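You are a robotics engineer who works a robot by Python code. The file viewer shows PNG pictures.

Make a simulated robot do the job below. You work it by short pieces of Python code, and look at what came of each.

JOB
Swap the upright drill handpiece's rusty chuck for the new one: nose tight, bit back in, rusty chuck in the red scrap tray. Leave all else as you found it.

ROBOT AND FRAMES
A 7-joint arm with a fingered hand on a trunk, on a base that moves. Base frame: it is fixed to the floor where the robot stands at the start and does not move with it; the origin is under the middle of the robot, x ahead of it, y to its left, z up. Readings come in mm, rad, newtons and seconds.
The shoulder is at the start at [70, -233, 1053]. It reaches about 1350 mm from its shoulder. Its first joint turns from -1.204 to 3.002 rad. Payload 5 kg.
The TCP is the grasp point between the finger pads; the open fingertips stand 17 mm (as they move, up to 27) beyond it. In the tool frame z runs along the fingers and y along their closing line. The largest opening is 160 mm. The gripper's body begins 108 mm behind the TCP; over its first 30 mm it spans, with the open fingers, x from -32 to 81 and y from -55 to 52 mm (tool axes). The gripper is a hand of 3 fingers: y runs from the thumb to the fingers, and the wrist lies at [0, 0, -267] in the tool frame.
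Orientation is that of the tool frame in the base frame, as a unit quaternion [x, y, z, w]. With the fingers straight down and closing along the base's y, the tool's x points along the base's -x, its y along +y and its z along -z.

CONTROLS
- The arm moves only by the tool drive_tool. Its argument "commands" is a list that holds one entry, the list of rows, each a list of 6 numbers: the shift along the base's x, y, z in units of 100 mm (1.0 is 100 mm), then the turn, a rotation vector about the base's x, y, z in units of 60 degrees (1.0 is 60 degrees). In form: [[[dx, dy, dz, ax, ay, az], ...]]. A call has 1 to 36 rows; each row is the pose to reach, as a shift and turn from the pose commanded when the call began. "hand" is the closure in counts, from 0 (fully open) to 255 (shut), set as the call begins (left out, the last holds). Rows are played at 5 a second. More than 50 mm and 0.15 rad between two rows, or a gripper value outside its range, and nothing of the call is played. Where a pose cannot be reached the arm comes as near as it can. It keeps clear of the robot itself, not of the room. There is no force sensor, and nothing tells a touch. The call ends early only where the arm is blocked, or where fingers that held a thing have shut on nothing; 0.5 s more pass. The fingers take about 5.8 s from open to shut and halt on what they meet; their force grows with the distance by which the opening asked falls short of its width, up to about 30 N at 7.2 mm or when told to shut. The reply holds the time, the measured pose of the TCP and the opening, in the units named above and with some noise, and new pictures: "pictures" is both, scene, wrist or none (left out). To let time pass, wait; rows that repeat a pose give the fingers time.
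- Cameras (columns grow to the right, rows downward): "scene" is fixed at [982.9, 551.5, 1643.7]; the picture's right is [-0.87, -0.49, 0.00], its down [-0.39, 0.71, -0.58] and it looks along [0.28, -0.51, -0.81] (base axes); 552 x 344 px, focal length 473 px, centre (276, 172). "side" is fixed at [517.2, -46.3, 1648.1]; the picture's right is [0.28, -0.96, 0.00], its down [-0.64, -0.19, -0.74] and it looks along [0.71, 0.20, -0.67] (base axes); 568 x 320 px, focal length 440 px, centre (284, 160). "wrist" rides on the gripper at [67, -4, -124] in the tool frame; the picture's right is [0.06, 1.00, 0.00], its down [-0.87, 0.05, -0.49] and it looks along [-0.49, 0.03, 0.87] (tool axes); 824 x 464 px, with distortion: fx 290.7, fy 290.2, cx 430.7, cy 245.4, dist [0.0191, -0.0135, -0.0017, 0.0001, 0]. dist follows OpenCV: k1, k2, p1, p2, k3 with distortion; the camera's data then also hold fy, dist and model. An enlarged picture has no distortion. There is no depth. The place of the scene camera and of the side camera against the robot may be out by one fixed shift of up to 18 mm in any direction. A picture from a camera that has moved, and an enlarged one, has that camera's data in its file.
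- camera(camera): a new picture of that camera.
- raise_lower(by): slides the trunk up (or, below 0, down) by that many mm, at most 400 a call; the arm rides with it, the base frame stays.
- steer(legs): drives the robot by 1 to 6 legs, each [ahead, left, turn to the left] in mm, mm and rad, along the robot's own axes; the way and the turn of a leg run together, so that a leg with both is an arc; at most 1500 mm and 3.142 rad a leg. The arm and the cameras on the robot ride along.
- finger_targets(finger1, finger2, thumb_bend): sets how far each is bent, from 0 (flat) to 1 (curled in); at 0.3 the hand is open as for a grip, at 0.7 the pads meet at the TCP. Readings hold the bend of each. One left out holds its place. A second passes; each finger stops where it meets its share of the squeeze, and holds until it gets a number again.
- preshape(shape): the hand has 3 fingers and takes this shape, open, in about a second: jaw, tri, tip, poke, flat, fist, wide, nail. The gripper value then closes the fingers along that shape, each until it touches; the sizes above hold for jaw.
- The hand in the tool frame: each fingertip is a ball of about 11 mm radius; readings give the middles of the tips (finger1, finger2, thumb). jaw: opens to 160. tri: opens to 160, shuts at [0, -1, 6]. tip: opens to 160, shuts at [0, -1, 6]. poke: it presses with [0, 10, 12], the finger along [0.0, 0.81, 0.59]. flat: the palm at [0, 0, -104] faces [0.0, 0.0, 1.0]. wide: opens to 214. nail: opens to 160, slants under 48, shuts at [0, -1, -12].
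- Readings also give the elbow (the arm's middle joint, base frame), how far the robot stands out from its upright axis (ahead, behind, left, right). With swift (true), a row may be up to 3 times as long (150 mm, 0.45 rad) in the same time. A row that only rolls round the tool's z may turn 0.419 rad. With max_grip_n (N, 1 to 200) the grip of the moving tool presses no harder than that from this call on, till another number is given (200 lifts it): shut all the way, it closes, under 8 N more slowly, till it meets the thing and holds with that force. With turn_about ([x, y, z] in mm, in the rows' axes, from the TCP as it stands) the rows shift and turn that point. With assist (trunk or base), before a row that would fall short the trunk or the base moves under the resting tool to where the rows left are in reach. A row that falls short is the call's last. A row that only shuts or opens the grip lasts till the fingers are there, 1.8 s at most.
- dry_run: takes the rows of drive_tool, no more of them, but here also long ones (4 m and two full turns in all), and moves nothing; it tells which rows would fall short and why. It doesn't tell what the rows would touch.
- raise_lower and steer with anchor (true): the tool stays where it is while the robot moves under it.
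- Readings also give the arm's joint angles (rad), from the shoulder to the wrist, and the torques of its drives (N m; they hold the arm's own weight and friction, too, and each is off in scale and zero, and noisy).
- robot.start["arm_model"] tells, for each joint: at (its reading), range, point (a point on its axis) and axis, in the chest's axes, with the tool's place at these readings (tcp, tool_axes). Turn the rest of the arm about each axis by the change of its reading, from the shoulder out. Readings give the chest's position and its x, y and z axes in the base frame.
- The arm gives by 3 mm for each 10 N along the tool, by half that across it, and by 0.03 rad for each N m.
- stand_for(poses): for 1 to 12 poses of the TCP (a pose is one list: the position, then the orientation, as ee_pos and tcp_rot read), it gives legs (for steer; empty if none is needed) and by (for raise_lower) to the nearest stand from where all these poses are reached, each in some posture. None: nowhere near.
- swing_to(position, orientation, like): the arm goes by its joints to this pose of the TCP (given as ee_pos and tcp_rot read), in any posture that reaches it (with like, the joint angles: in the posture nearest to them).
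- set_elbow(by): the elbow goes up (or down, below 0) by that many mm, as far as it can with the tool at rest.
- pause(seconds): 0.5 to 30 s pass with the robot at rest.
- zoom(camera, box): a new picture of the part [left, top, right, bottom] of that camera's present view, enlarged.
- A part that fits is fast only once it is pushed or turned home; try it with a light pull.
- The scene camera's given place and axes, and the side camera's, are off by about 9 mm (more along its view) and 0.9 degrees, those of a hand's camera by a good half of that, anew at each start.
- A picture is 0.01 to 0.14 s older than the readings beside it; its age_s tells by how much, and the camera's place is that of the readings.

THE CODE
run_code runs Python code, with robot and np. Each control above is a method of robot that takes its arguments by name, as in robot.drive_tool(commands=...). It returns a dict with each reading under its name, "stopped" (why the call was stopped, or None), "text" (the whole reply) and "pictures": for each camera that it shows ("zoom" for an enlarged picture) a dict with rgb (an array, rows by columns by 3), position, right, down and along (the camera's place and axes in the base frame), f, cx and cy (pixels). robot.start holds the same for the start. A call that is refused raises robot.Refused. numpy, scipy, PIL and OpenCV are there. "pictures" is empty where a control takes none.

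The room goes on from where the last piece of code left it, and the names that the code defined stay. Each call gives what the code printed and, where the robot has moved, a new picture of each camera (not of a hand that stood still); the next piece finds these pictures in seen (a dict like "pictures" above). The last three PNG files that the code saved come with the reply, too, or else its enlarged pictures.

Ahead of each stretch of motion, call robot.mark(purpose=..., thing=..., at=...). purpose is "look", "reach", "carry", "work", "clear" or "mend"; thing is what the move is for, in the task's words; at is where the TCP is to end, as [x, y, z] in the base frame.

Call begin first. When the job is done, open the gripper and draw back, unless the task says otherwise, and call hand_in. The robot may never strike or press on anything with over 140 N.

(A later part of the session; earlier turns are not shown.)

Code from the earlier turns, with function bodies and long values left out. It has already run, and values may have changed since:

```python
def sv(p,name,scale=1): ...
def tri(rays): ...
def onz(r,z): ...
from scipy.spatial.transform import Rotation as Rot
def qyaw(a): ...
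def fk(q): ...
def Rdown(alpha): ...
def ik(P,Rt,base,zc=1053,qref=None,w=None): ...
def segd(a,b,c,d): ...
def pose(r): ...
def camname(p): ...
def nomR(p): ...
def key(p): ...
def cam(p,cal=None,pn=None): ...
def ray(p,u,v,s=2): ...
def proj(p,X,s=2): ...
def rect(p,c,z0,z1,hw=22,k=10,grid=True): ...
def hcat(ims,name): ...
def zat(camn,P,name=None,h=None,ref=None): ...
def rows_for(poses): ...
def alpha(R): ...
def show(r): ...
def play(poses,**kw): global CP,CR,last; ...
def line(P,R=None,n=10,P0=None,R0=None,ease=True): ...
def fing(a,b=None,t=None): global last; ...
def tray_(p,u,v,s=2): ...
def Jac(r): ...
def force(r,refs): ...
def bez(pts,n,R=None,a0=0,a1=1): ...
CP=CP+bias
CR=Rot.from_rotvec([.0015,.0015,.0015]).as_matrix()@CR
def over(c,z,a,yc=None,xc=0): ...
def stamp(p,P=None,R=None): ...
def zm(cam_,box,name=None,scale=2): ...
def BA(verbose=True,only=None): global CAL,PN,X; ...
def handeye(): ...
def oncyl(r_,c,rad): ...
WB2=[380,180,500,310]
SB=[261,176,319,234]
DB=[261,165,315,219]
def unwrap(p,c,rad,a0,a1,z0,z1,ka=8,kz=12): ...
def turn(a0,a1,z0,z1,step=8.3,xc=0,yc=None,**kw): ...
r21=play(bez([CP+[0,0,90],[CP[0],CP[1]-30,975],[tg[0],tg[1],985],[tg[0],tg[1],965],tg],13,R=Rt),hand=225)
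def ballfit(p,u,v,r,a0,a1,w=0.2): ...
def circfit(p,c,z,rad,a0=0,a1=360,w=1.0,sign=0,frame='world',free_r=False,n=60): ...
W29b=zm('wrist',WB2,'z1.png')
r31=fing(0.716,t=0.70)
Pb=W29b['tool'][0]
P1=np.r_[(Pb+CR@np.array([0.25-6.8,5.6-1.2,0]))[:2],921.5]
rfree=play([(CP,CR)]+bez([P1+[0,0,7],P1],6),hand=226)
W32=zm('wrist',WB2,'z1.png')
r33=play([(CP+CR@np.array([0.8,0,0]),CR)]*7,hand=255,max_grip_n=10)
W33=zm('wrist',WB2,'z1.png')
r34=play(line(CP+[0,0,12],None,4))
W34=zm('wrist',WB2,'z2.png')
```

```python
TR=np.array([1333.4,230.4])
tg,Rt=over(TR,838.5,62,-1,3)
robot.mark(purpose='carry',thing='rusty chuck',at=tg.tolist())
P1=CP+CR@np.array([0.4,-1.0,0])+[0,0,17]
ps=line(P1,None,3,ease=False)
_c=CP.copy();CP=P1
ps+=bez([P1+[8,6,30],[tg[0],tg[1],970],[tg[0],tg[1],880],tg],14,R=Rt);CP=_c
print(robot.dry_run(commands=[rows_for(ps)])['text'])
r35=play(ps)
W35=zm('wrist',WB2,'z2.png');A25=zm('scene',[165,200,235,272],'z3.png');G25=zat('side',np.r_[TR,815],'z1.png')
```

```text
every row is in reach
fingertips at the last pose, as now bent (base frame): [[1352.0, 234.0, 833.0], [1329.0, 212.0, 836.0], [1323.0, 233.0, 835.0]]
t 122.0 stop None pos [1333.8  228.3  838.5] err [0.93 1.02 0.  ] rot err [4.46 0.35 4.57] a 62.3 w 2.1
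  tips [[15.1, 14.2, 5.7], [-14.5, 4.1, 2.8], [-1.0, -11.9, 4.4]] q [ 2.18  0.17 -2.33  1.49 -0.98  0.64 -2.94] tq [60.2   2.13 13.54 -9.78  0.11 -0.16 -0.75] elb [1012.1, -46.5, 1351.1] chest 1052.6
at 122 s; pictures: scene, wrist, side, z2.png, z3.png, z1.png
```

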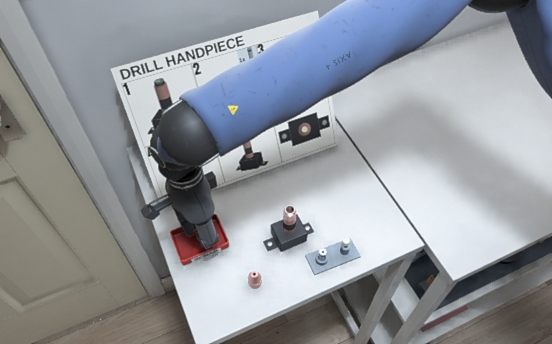

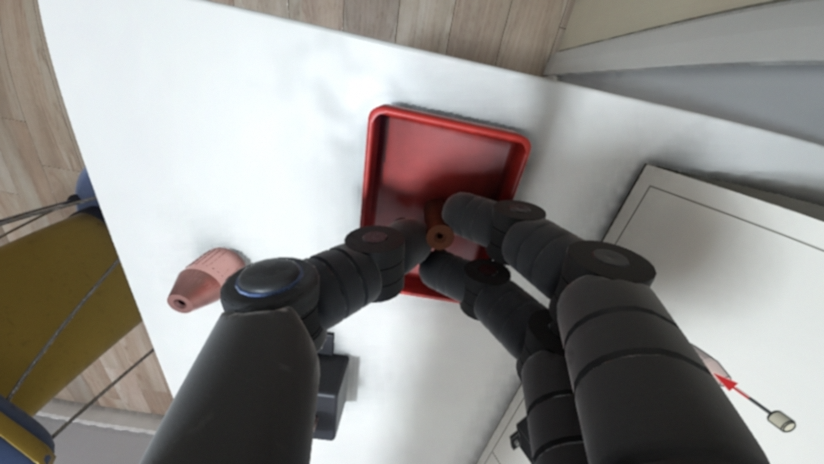

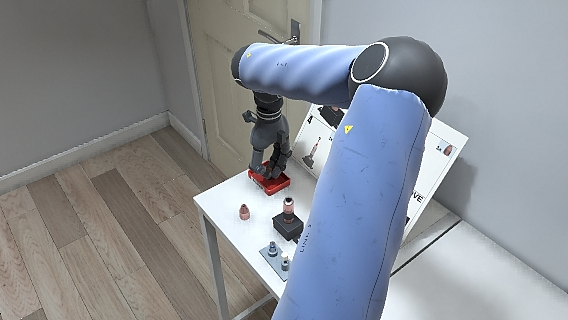

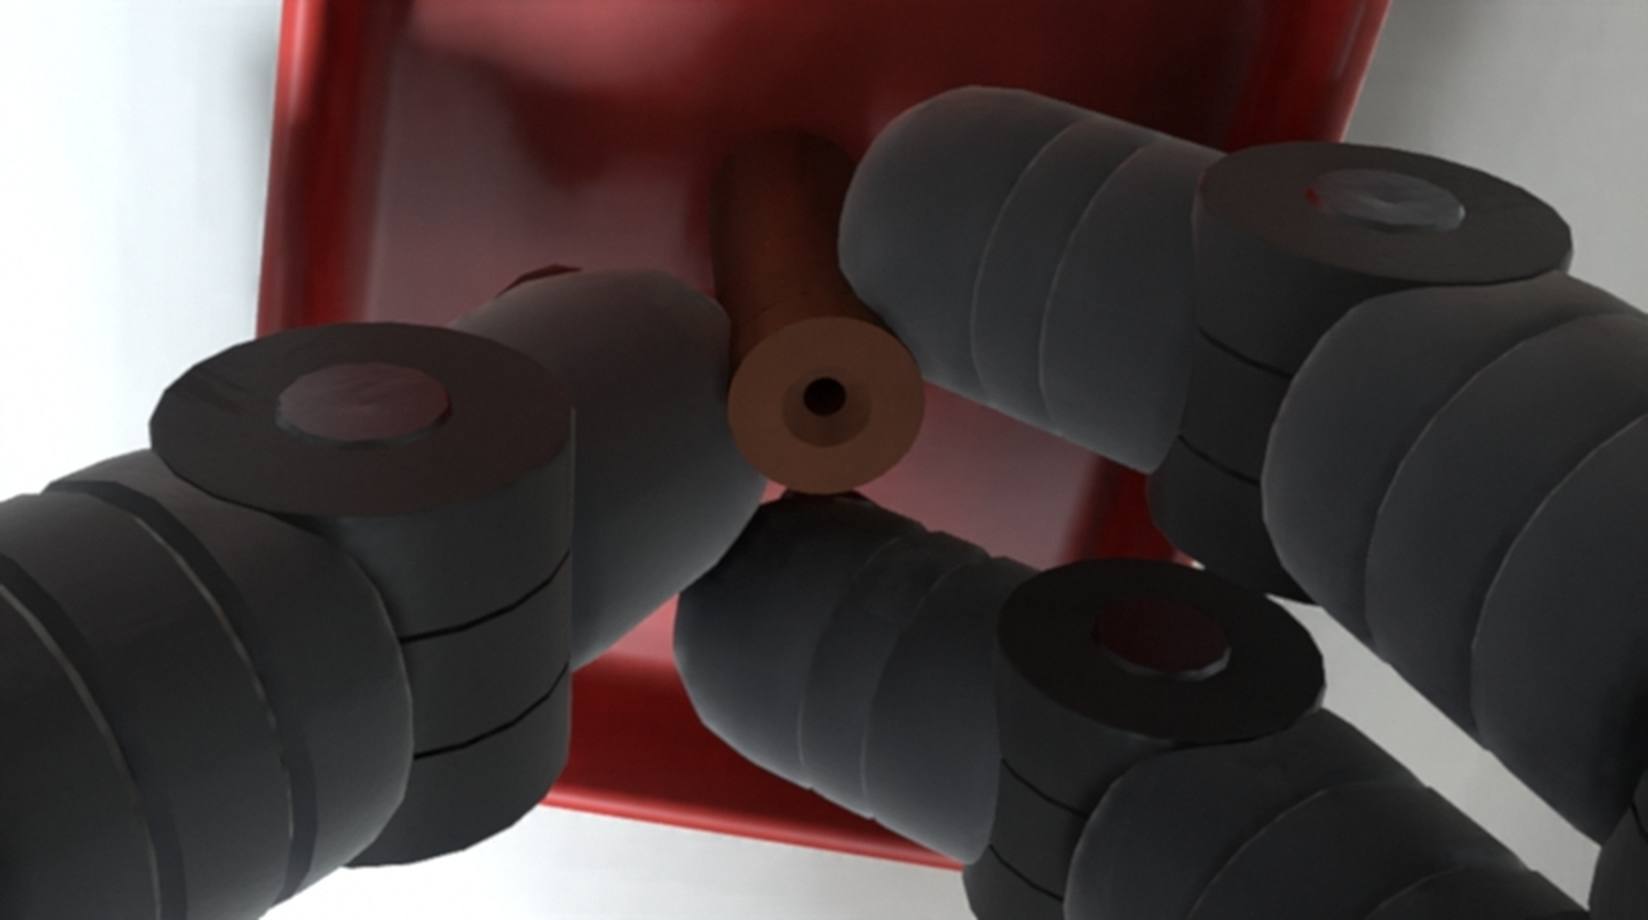

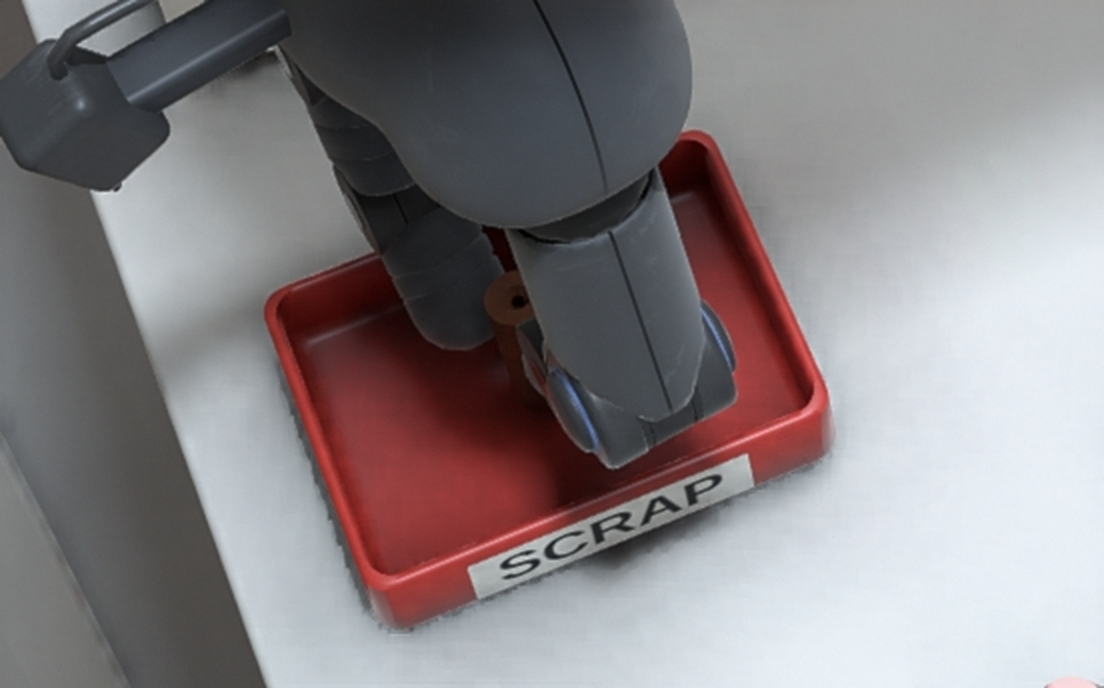

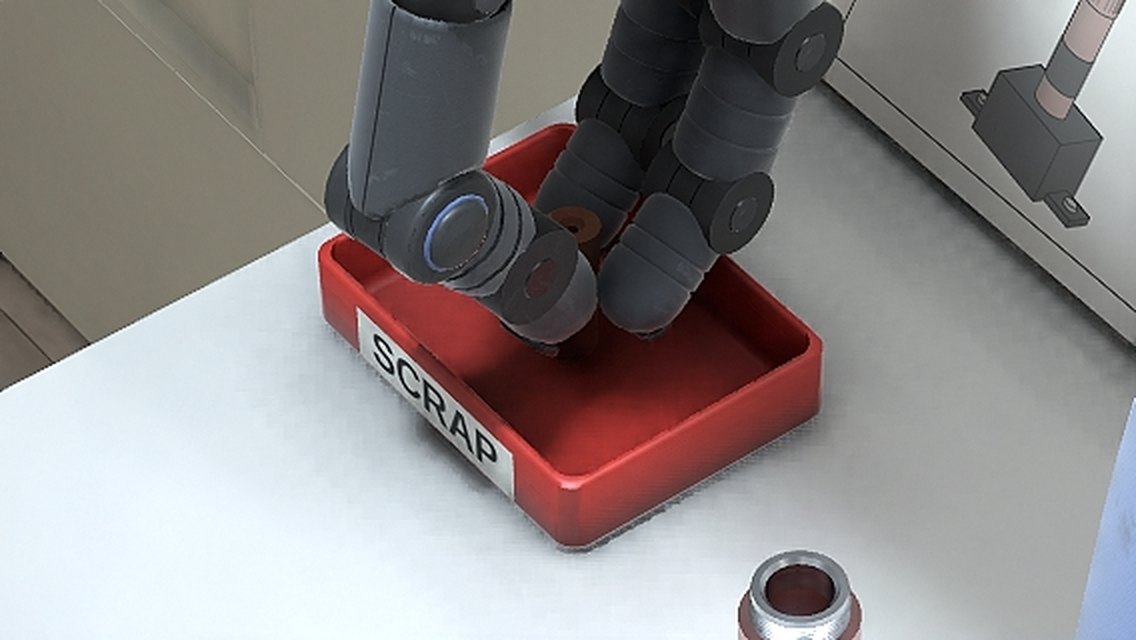

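```python
def bez(pts,n,R=None,a0=0,a1=1,lin=0.5,P0=None):
    from math import comb
    pts=[CP.copy() if P0 is None else np.array(P0,float)]+[np.array(p,float) for p in pts];m=len(pts)-1;out=[]
    rv=np.zeros(3) if R is None else (Rot.from_matrix(R@CR.T).as_rotvec() if np.ndim(R) else np.array([0,0,np.radians(R)]))
    for i in range(1,n+1):
        u=i/n;s=u*u*(3-2*u);w=np.clip((u-a0)/(a1-a0),0,1);w=lin*w+(1-lin)*w*w*(3-2*w)
        out.append((sum(comb(m,k)*s**k*(1-s)**(m-k)*p for k,p in enumerate(pts)),Rot.from_rotvec(rv*w).as_matrix()@CR))
    return out
robot.mark(purpose='clear',thing='rusty chuck',at=(CP+[0,0,30]).tolist())
play([(CP,CR)]*4+line(CP+[0,0,28],None,4,ease=False),hand=224)
NC=np.array([1105.3,149.84,839.9])
tg,Rt=over(NC,862,188,2.2,6.6)
ps=bez([CP+[-10,0,120],[1230,200,1000],[tg[0],tg[1],1010],[tg[0],tg[1],960],tg],30,R=-234,a1=0.93,lin=1)
print(np.array([np.r_[p,alpha(R)] for p,R in ps]).round())
print(robot.dry_run(commands=[rows_for(ps)])['text'])
W36=zm('wrist',WB2,'z2.png')
```

```text
t 124.8 stop None pos [1331.9  227.4  866.6] err [-0.97  0.12  0.1 ] rot err [6.17 1.38 4.57] a 62.3 w 19.1
  tips [[14.0, 20.2, 5.2], [-14.6, 20.0, 6.0], [-0.2, -22.7, 5.1]] q [ 2.21  0.17 -2.32  1.49 -0.99  0.68 -2.95] tq [59.93  3.03 12.47 -9.31 -0.05 -0.24 -0.6 ] elb [1002.2, -47.4, 1366.5] chest 1052.6
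[[1333.  227.  868.   54.]
 [1332.  227.  874.   45.]
 [1331.  227.  882.   37.]
 [1329.  227.  893.   28.]
 [1325.  226.  905.   20.]
 [1319.  224.  918.   12.]
 [1312.  222.  931.    3.]
 [1302.  219.  944.  355.]
 [1290.  216.  955.  347.]
 [1276.  211.  965.  338.]
 [1260.  205.  973.  330.]
 [1242.  199.  980.  321.]
 [1224.  193.  984.  313.]
 [1206.  186.  986.  305.]
 [1189.  179.  986.  296.]
 [1172.  173.  984.  288.]
 [1158.  167.  980.  279.]
 [1145.  162.  974.  271.]
 [1135.  158.  966.  263.]
 [1127.  155.  956.  254.]
 [1121.  152.  945.  246.]
 [1117.  151.  933.  237.]
 [1115.  150.  920.  229.]
 [1113.  149.  908.  221.]
 [1113.  149.  896.  212.]
 [1112.  149.  885.  204.]
 [1112.  149.  875.  196.]
 [1112.  149.  868.  188.]
 [1112.  149.  864.  188.]
 [1112.  149.  862.  188.]]
would fall short: row 22, 23, 24, 25, 26, 27, 28, 29, 30 (row 22: joint 3, 7 at its end (1 is at the shoulder); short by 6.0 mm and 2.653 rad; another posture of the arm reaches the last pose; with assist the robot looks for a place from which the rows are in reach)
fingertips at the last pose, as now bent (base frame): [[1095.0, 166.0, 856.0], [1124.0, 171.0, 856.0], [1115.0, 127.0, 857.0]]
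at 125 s; pictures: scene, wrist, side, z2.png
```

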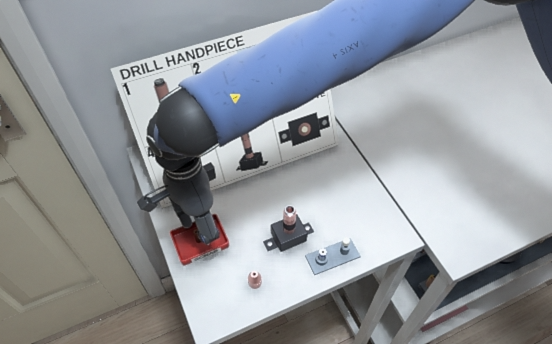

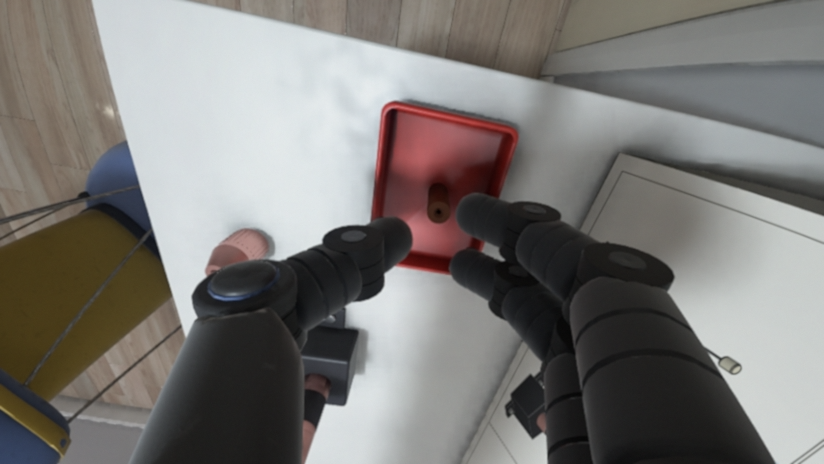

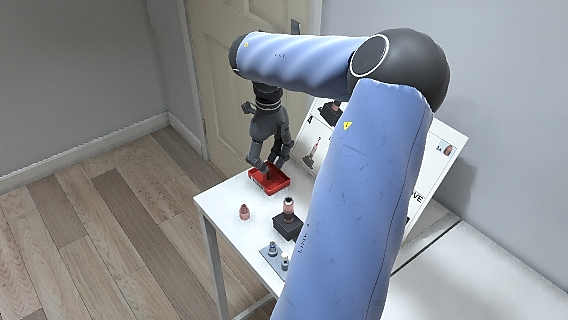

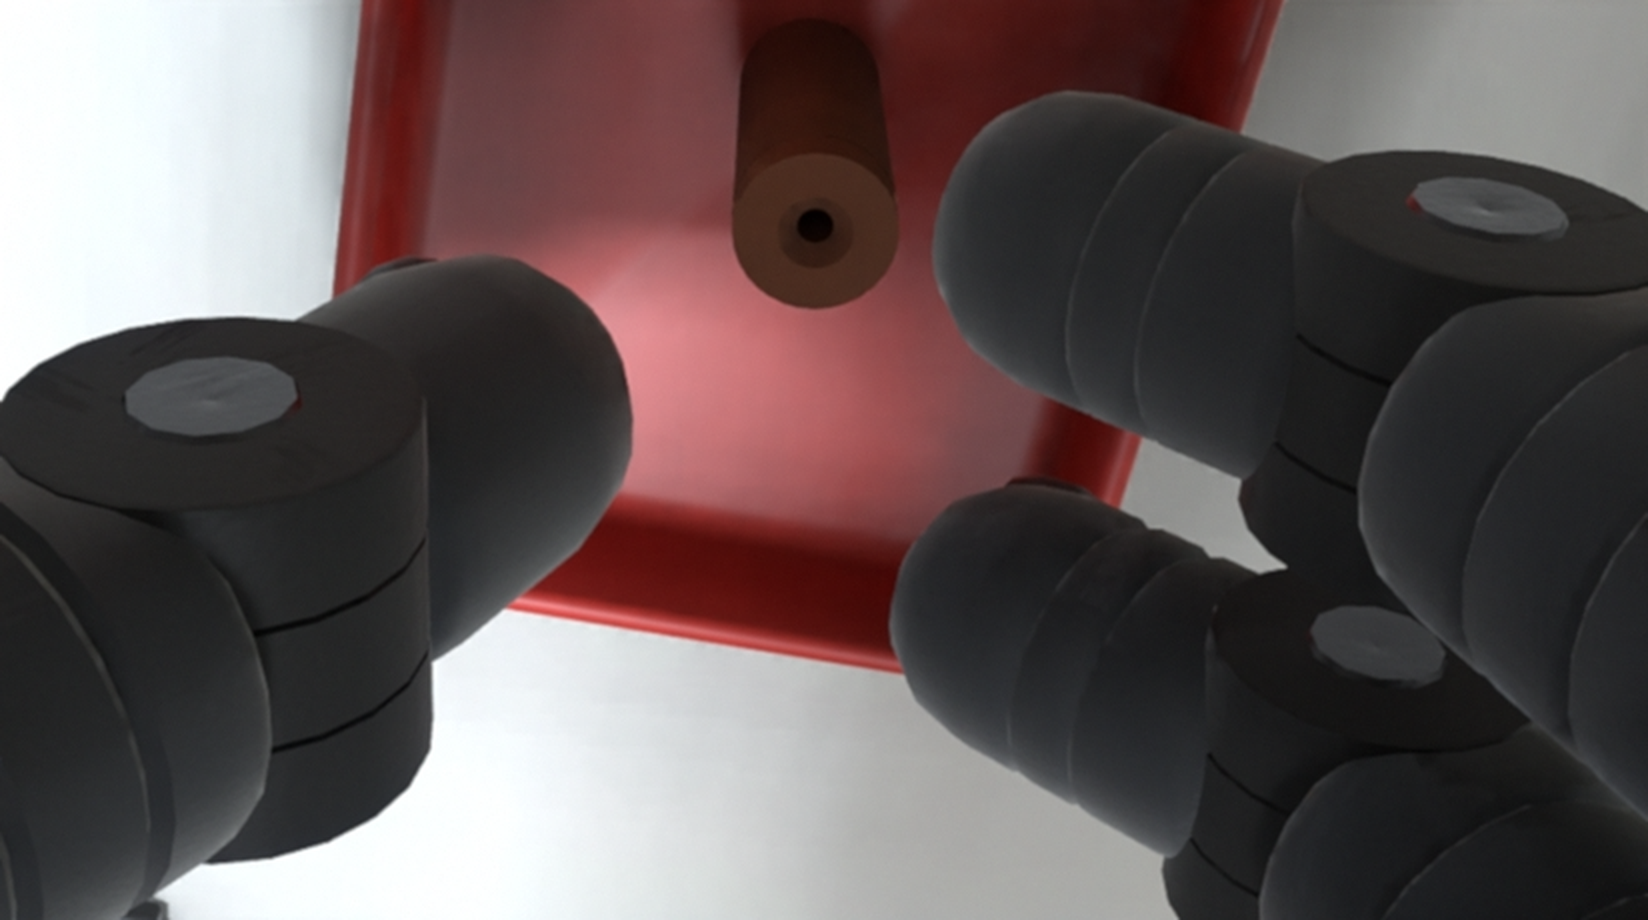

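```python
def rows_for(poses):
    out=[];prev=np.zeros(3)
    for P,R in poses:
        rv=Rot.from_matrix(R@CR.T).as_rotvec();a=np.linalg.norm(rv)
        if a>1e-6:
            alt=rv*(a-2*np.pi)/a
            if np.linalg.norm(alt-prev)<np.linalg.norm(rv-prev): rv=alt
        prev=rv;out.append([float(x) for x in np.r_[(np.array(P)-CP)/100,rv/(np.pi/3)]])
    return out
ps=bez([CP+[-25,-3,100],[1220,200,975],[tg[0],tg[1],990],[tg[0],tg[1],960],tg],30,R=-234,a1=0.93,lin=1)
t=robot.dry_run(commands=[rows_for(ps)])['text'];print(t)
if t.startswith('every row'):
    robot.mark(purpose='reach',thing='new chuck',at=[tg[0],tg[1],838])
    r37=play(ps)
    W37=zm('wrist',WB2,'z1.png');G26=zat('side',NC,'z2.png');A26=zm('scene',SB,'z3.png')
    print(circfit(W37,[6.8,2.2],CP[2]+0.5-839.9,6.5,100,260,frame='tool',w=2,free_r=True))
```

```text
every row is in reach
fingertips at the last pose, as now bent (base frame): [[1095.0, 166.0, 856.0], [1124.0, 171.0, 856.0], [1115.0, 127.0, 857.0]]
t 131.2 stop None pos [1111.8  148.4  862.8] err [-0.34 -0.18  0.8 ] rot err [1.72 4.13 6.55] a 188.4 w 19.1
  tips [[14.0, 20.2, 5.2], [-14.6, 20.0, 6.0], [-0.2, -22.7, 5.1]] q [ 2.2   0.54 -2.01  2.09 -1.22  0.42  1.36] tq [47.31 -4.49 16.01 -4.86 -0.09 -0.2  -0.48] elb [949.4, -236.4, 1335.1] chest 1054.9
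[5.72 1.65 6.54 0.02]
at 131 s; pictures: scene, wrist, side, z1.png, z2.png, z3.png
```

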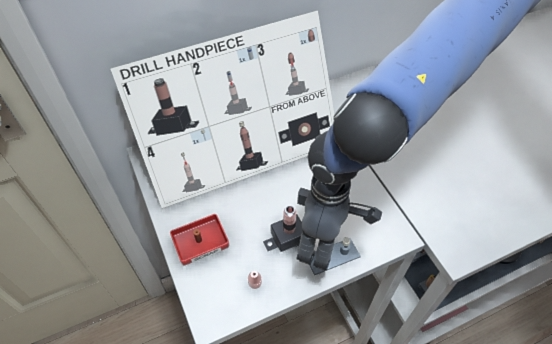

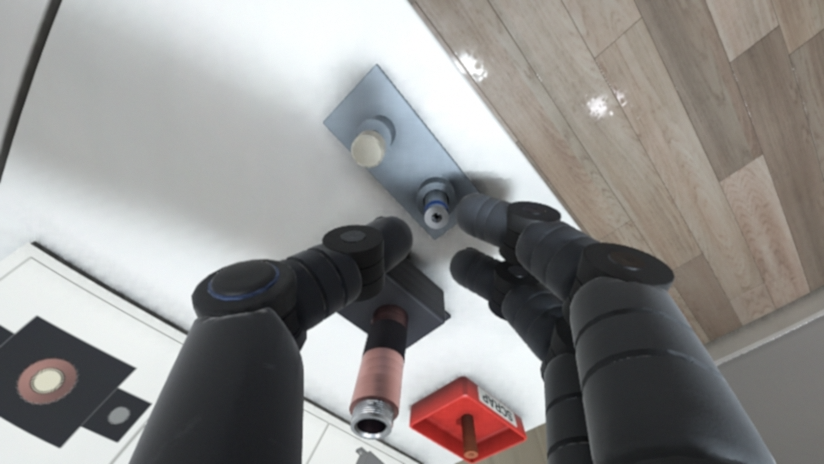

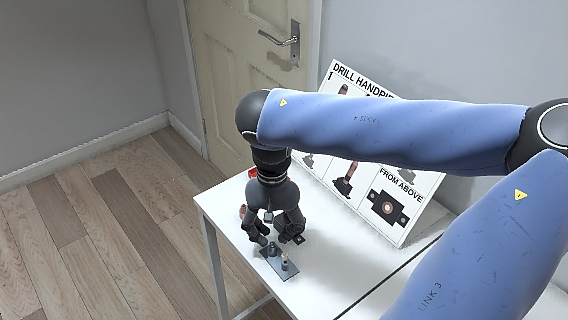

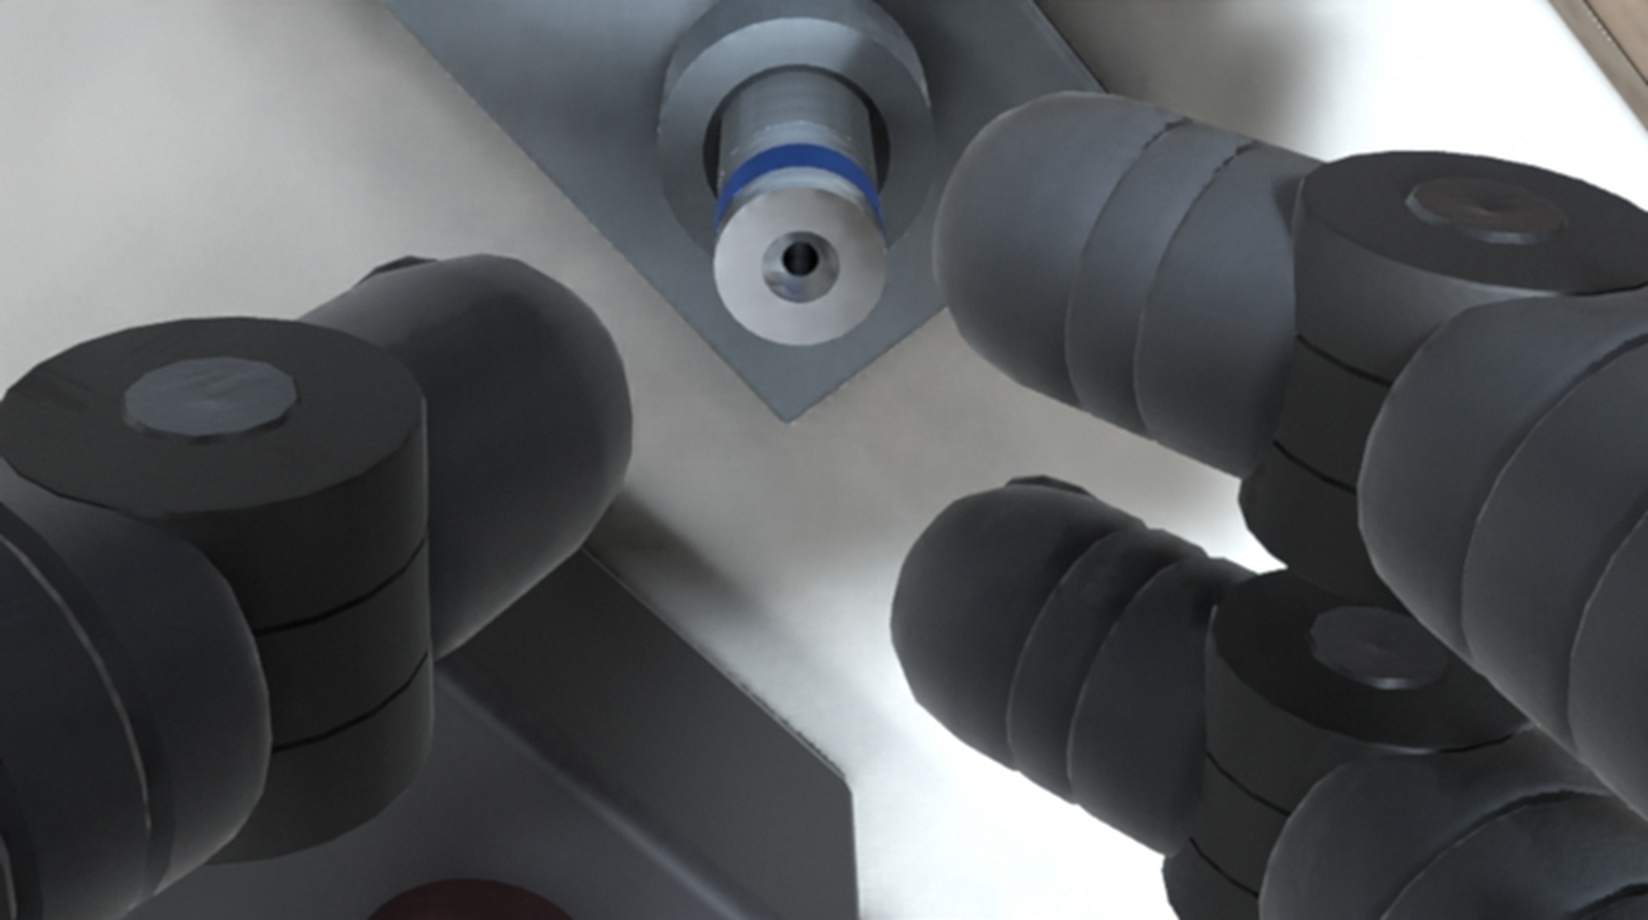

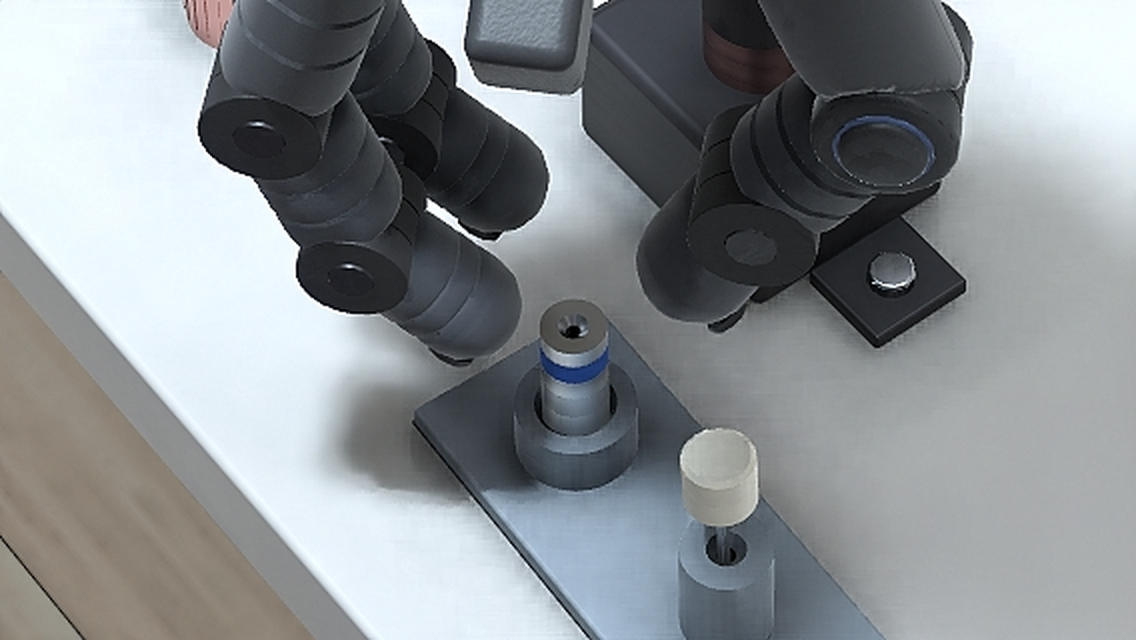

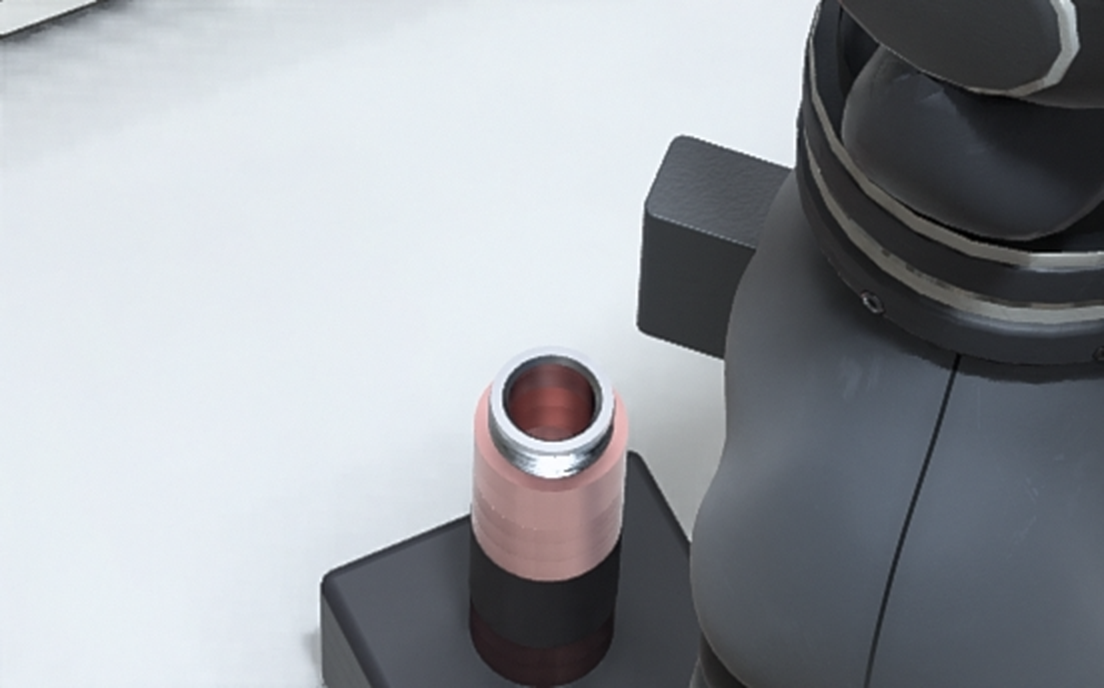

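```python
d=CR@np.array([5.72-7.3,1.65-2.2,0])
rfree=play(bez([CP+d+[0,0,-8],np.r_[(CP+d)[:2],838.5]],6))
W38=zm('wrist',WB2,'z1.png');c=circfit(W38,[7.3,2.2],CP[2]+0.5-839.9,6.5,100,260,frame='tool',w=2,free_r=True);print(c)
d=CR@np.array([c[0]-7.3,c[1]-2.2,0])
if np.linalg.norm(d)<1.5:
    r39=play([(CP+d,CR)]*7,hand=255,max_grip_n=10);print(force(r39,[rfree]))
    W39=zm('wrist',WB2,'z2.png');print(circfit(W39,[7.3,2.2],CP[2]+0.5-839.9,6.5,100,260,frame='tool',w=2,free_r=True));G27=zat('side',NC,'z3.png')
```

```text
t 132.7 stop None pos [1112.9  149.1  838.5] err [-0.88  0.84  0.  ] rot err [1.58 6.13 6.55] a 188.4 w 19.1
  tips [[14.0, 20.2, 5.2], [-14.6, 20.0, 6.0], [-0.2, -22.7, 5.1]] q [ 2.17  0.53 -2.02  2.09 -1.21  0.38  1.36] tq [49.34 -4.64 16.95 -5.25  0.09 -0.24 -0.57] elb [963.9, -237.2, 1324.1] chest 1054.9
[13.65  2.17 12.22  0.15]
at 133 s; pictures: scene, wrist, side, z1.png
```

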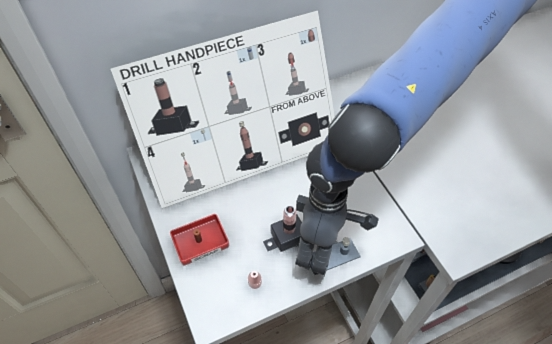

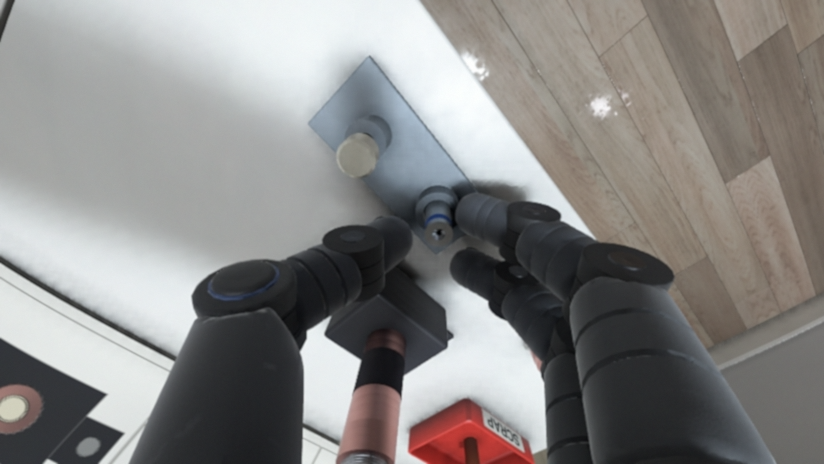

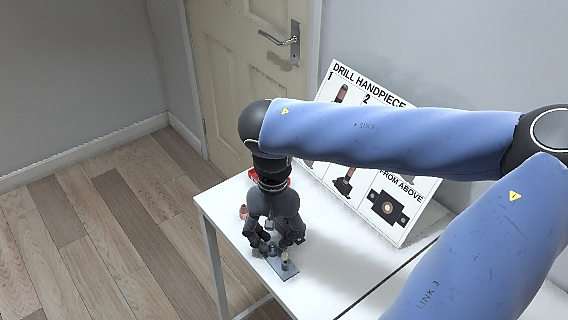

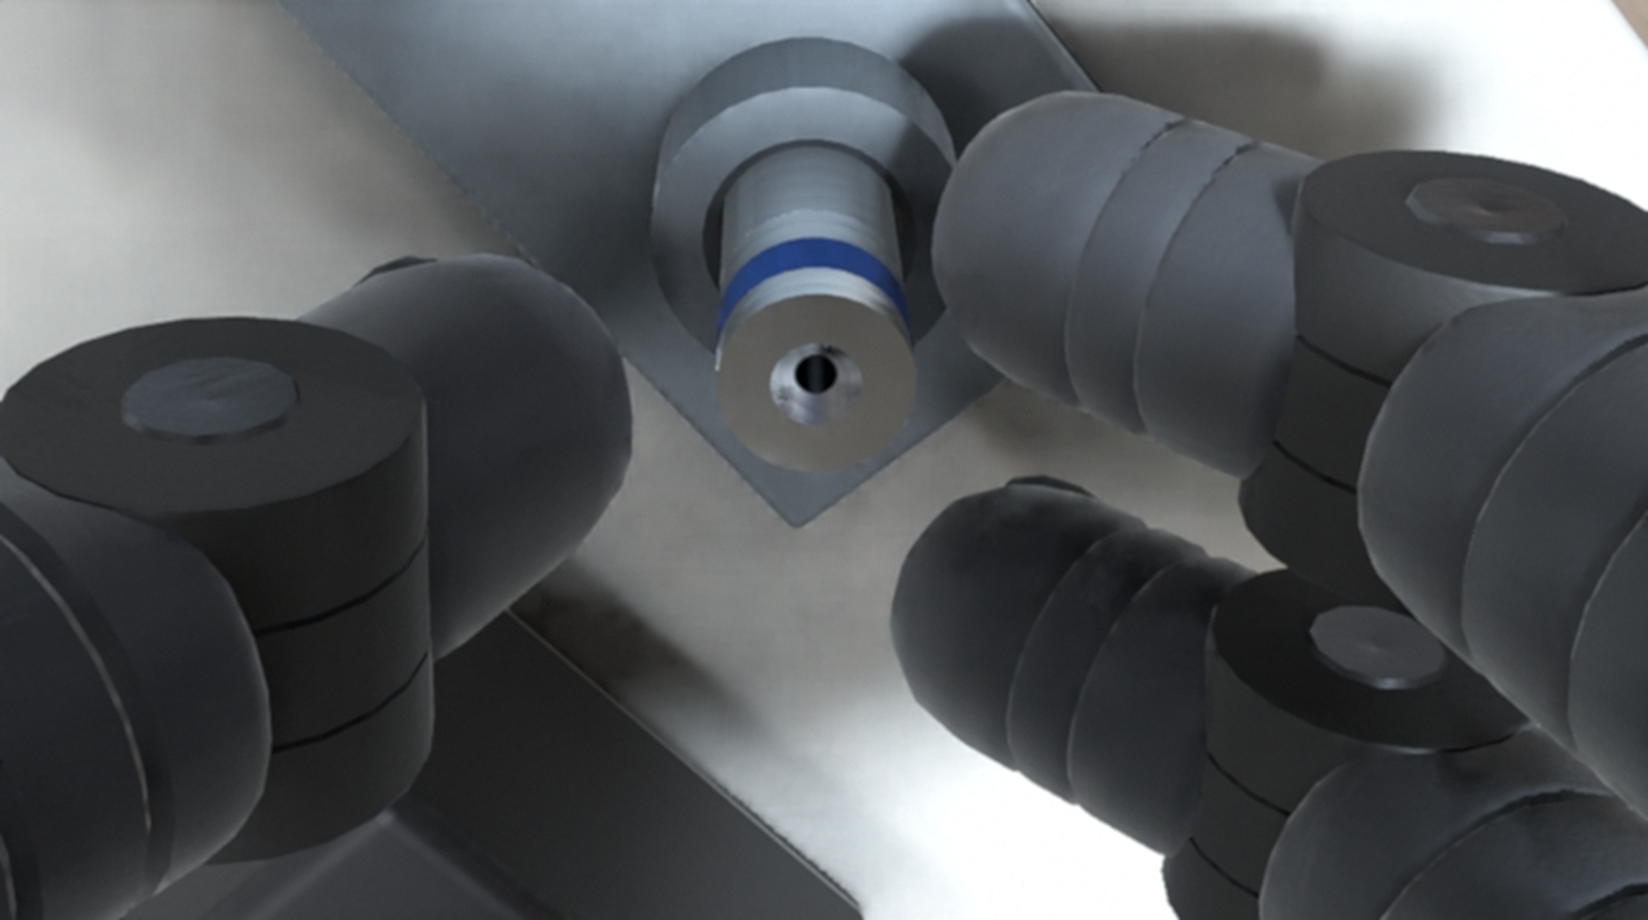

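```python
c=onz(tray_(W38,816,385),-0.9);print(c)
r39=play([(CP+CR@np.array([0.4,0,0]),CR)]*7,hand=255,max_grip_n=10);print(force(r39,[rfree]))
W39=zm('wrist',WB2,'z1.png')
robot.mark(purpose='carry',thing='new chuck',at=[1193,133,922])
r40=play(line(CP+[0,0,7],None,3))
W40=zm('wrist',WB2,'z2.png');G27=zat('side',NC,'z3.png')
```

```text
[ 7.85  2.34 -0.9 ]
t 135.5 stop None pos [1112.4  148.7  838.3] err [-0.99  0.5  -0.2 ] rot err [3.71 4.27 6.55] a 188.4 w 0.6
  tips [[14.5, 14.5, 6.8], [-15.0, 3.7, 4.1], [0.1, -10.5, 3.8]] q [ 2.17  0.54 -2.02  2.09 -1.21  0.38  1.37] tq [49.7  -5.47 16.23 -6.1  -0.24 -0.3  -0.61] elb [961.6, -238.1, 1323.4] chest 1054.9
[ 0.5  -0.98  0.81]
t 136.4 stop None pos [1114.5  149.5  846.9] err [1.11 1.3  1.4 ] rot err [3.71 4.27 6.55] a 188.4 w 0.7
  tips [[14.5, 14.5, 6.8], [-15.0, 3.7, 4.1], [0.1, -10.5, 3.8]] q [ 2.18  0.54 -2.01  2.09 -1.22  0.39  1.36] tq [48.55 -5.3  16.12 -5.85 -0.01 -0.24 -0.74] elb [960.3, -238.4, 1324.5] chest 1054.9
at 136 s; pictures: scene, wrist, side, z1.png, z2.png, z3.png
```

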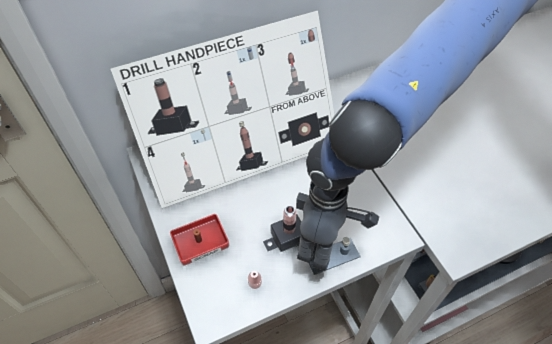

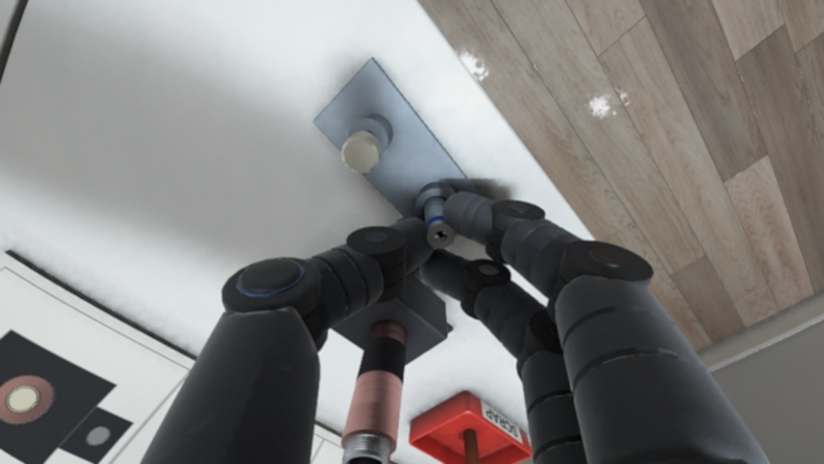

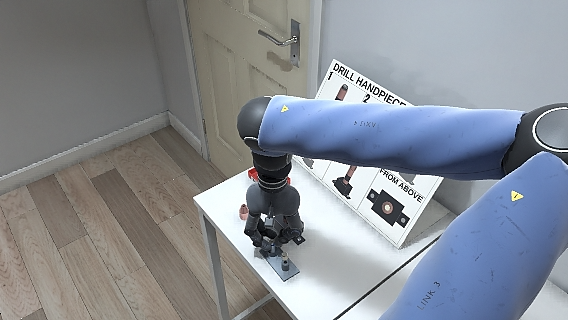

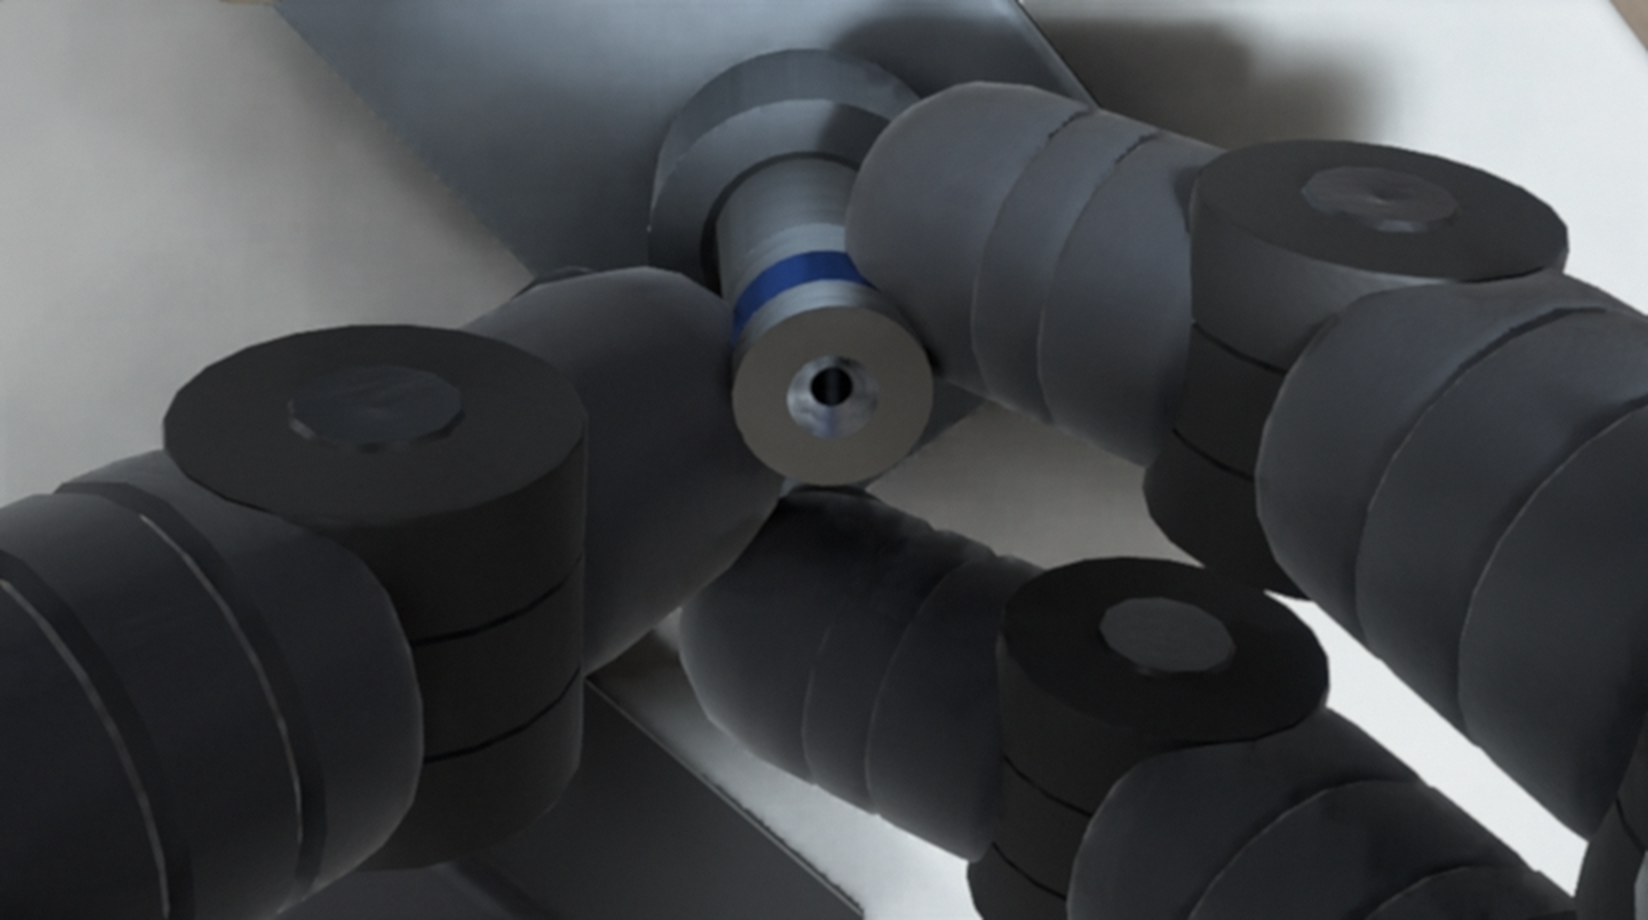

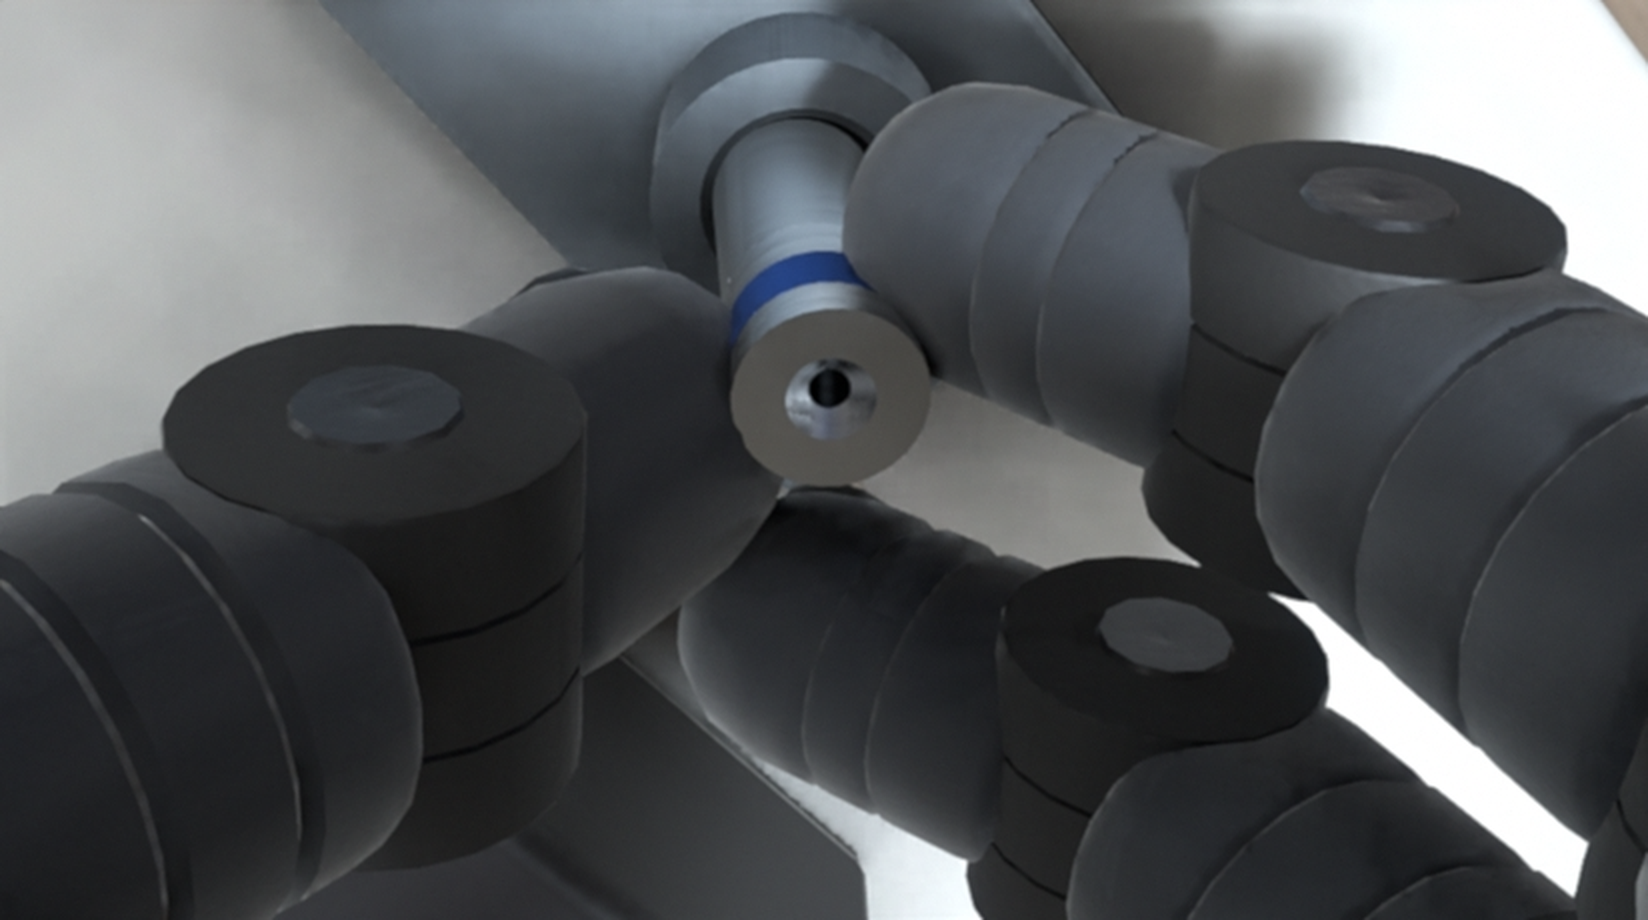

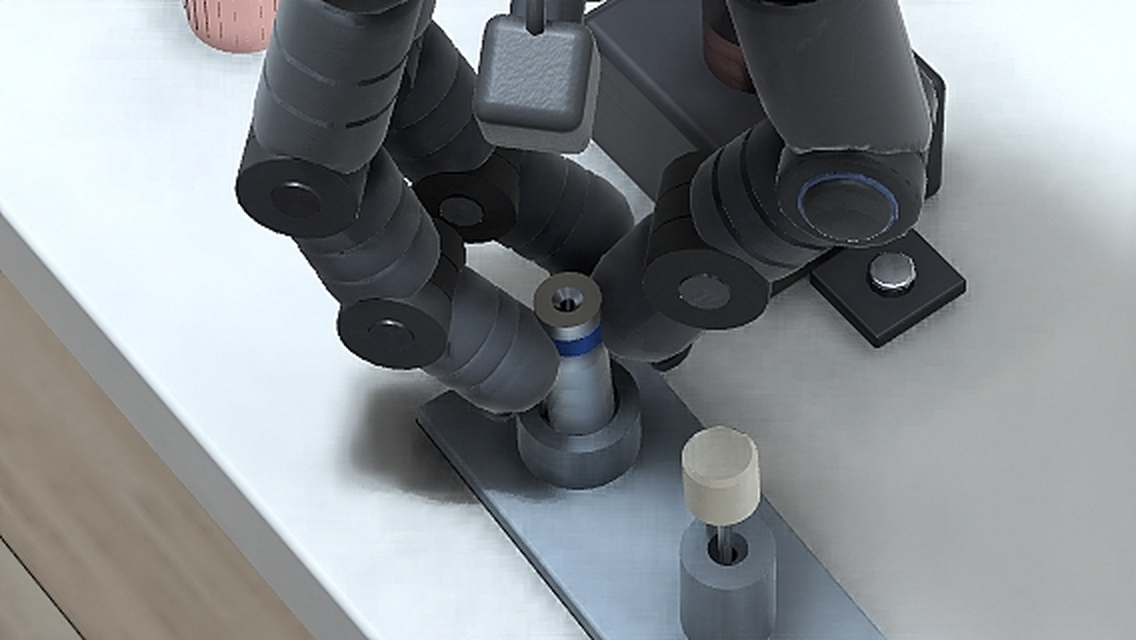

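```python
top=onz(tray_(W40,830,399),-0.9);cb=circfit(W40,[6.7,0.9],37,6.5,-85,50,frame='tool',w=0.8,sign=-1);print(top,cb)
bot=np.array([6.7,0.8,37.]);ax=(bot-top)/np.linalg.norm(bot-top)
def upright(a,ax):
    v=np.cross(ax,[0,0,1.]);return Rdown(a)@Rot.from_rotvec(v/np.linalg.norm(v)*np.arcsin(np.linalg.norm(v))).as_matrix()
Rt=upright(182,ax);print(Rt@ax)
BORE=np.array([1185.75,135.1,907.])
tg=BORE+[0,0,6]-Rt@bot;print(tg)
P1=CP+[0,0,14]
ps=line(P1,None,2,ease=False)+bez([P1+[0,0,90],P1+[5,0,125],tg+[0,0,32],tg+[0,0,14],tg],14,R=Rt,P0=P1)
print(np.array([p+R@bot for p,R in ps]).round())
r41=play(ps)
W41=zm('wrist',WB2,'z1.png');G28=zm('side',DB,'z2.png');A27=zm('scene',SB,'z3.png')
```

```text
[ 6.87  3.33 -0.9 ] [5.86 1.41 6.5  0.07]
[ 0.  0. -1.]
[1192.73  132.08  949.83]
[[1107.  148.  816.]
 [1107.  148.  822.]
 [1107.  148.  829.]
 [1107.  148.  846.]
 [1108.  148.  868.]
 [1112.  148.  892.]
 [1120.  147.  911.]
 [1133.  144.  926.]
 [1148.  142.  933.]
 [1163.  139.  935.]
 [1174.  137.  932.]
 [1182.  135.  927.]
 [1185.  135.  921.]
 [1186.  135.  917.]
 [1186.  135.  914.]
 [1186.  135.  913.]]
t 139.8 stop None pos [1192.8  132.1  950.7] err [0.07 0.02 0.87] rot err [-0.42 -3.7   1.  ] a 182.1 w 0.2
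  tips [[14.5, 14.5, 6.8], [-15.0, 3.7, 4.1], [0.1, -11.3, 5.0]] q [ 2.31  0.52 -2.08  1.86 -1.22  0.58  1.26] tq [51.38 -6.77 17.29 -6.39  0.12 -0.27 -0.63] elb [922.5, -234.0, 1377.1] chest 1051.3
at 140 s; pictures: scene, wrist, side, z1.png, z2.png, z3.png
```

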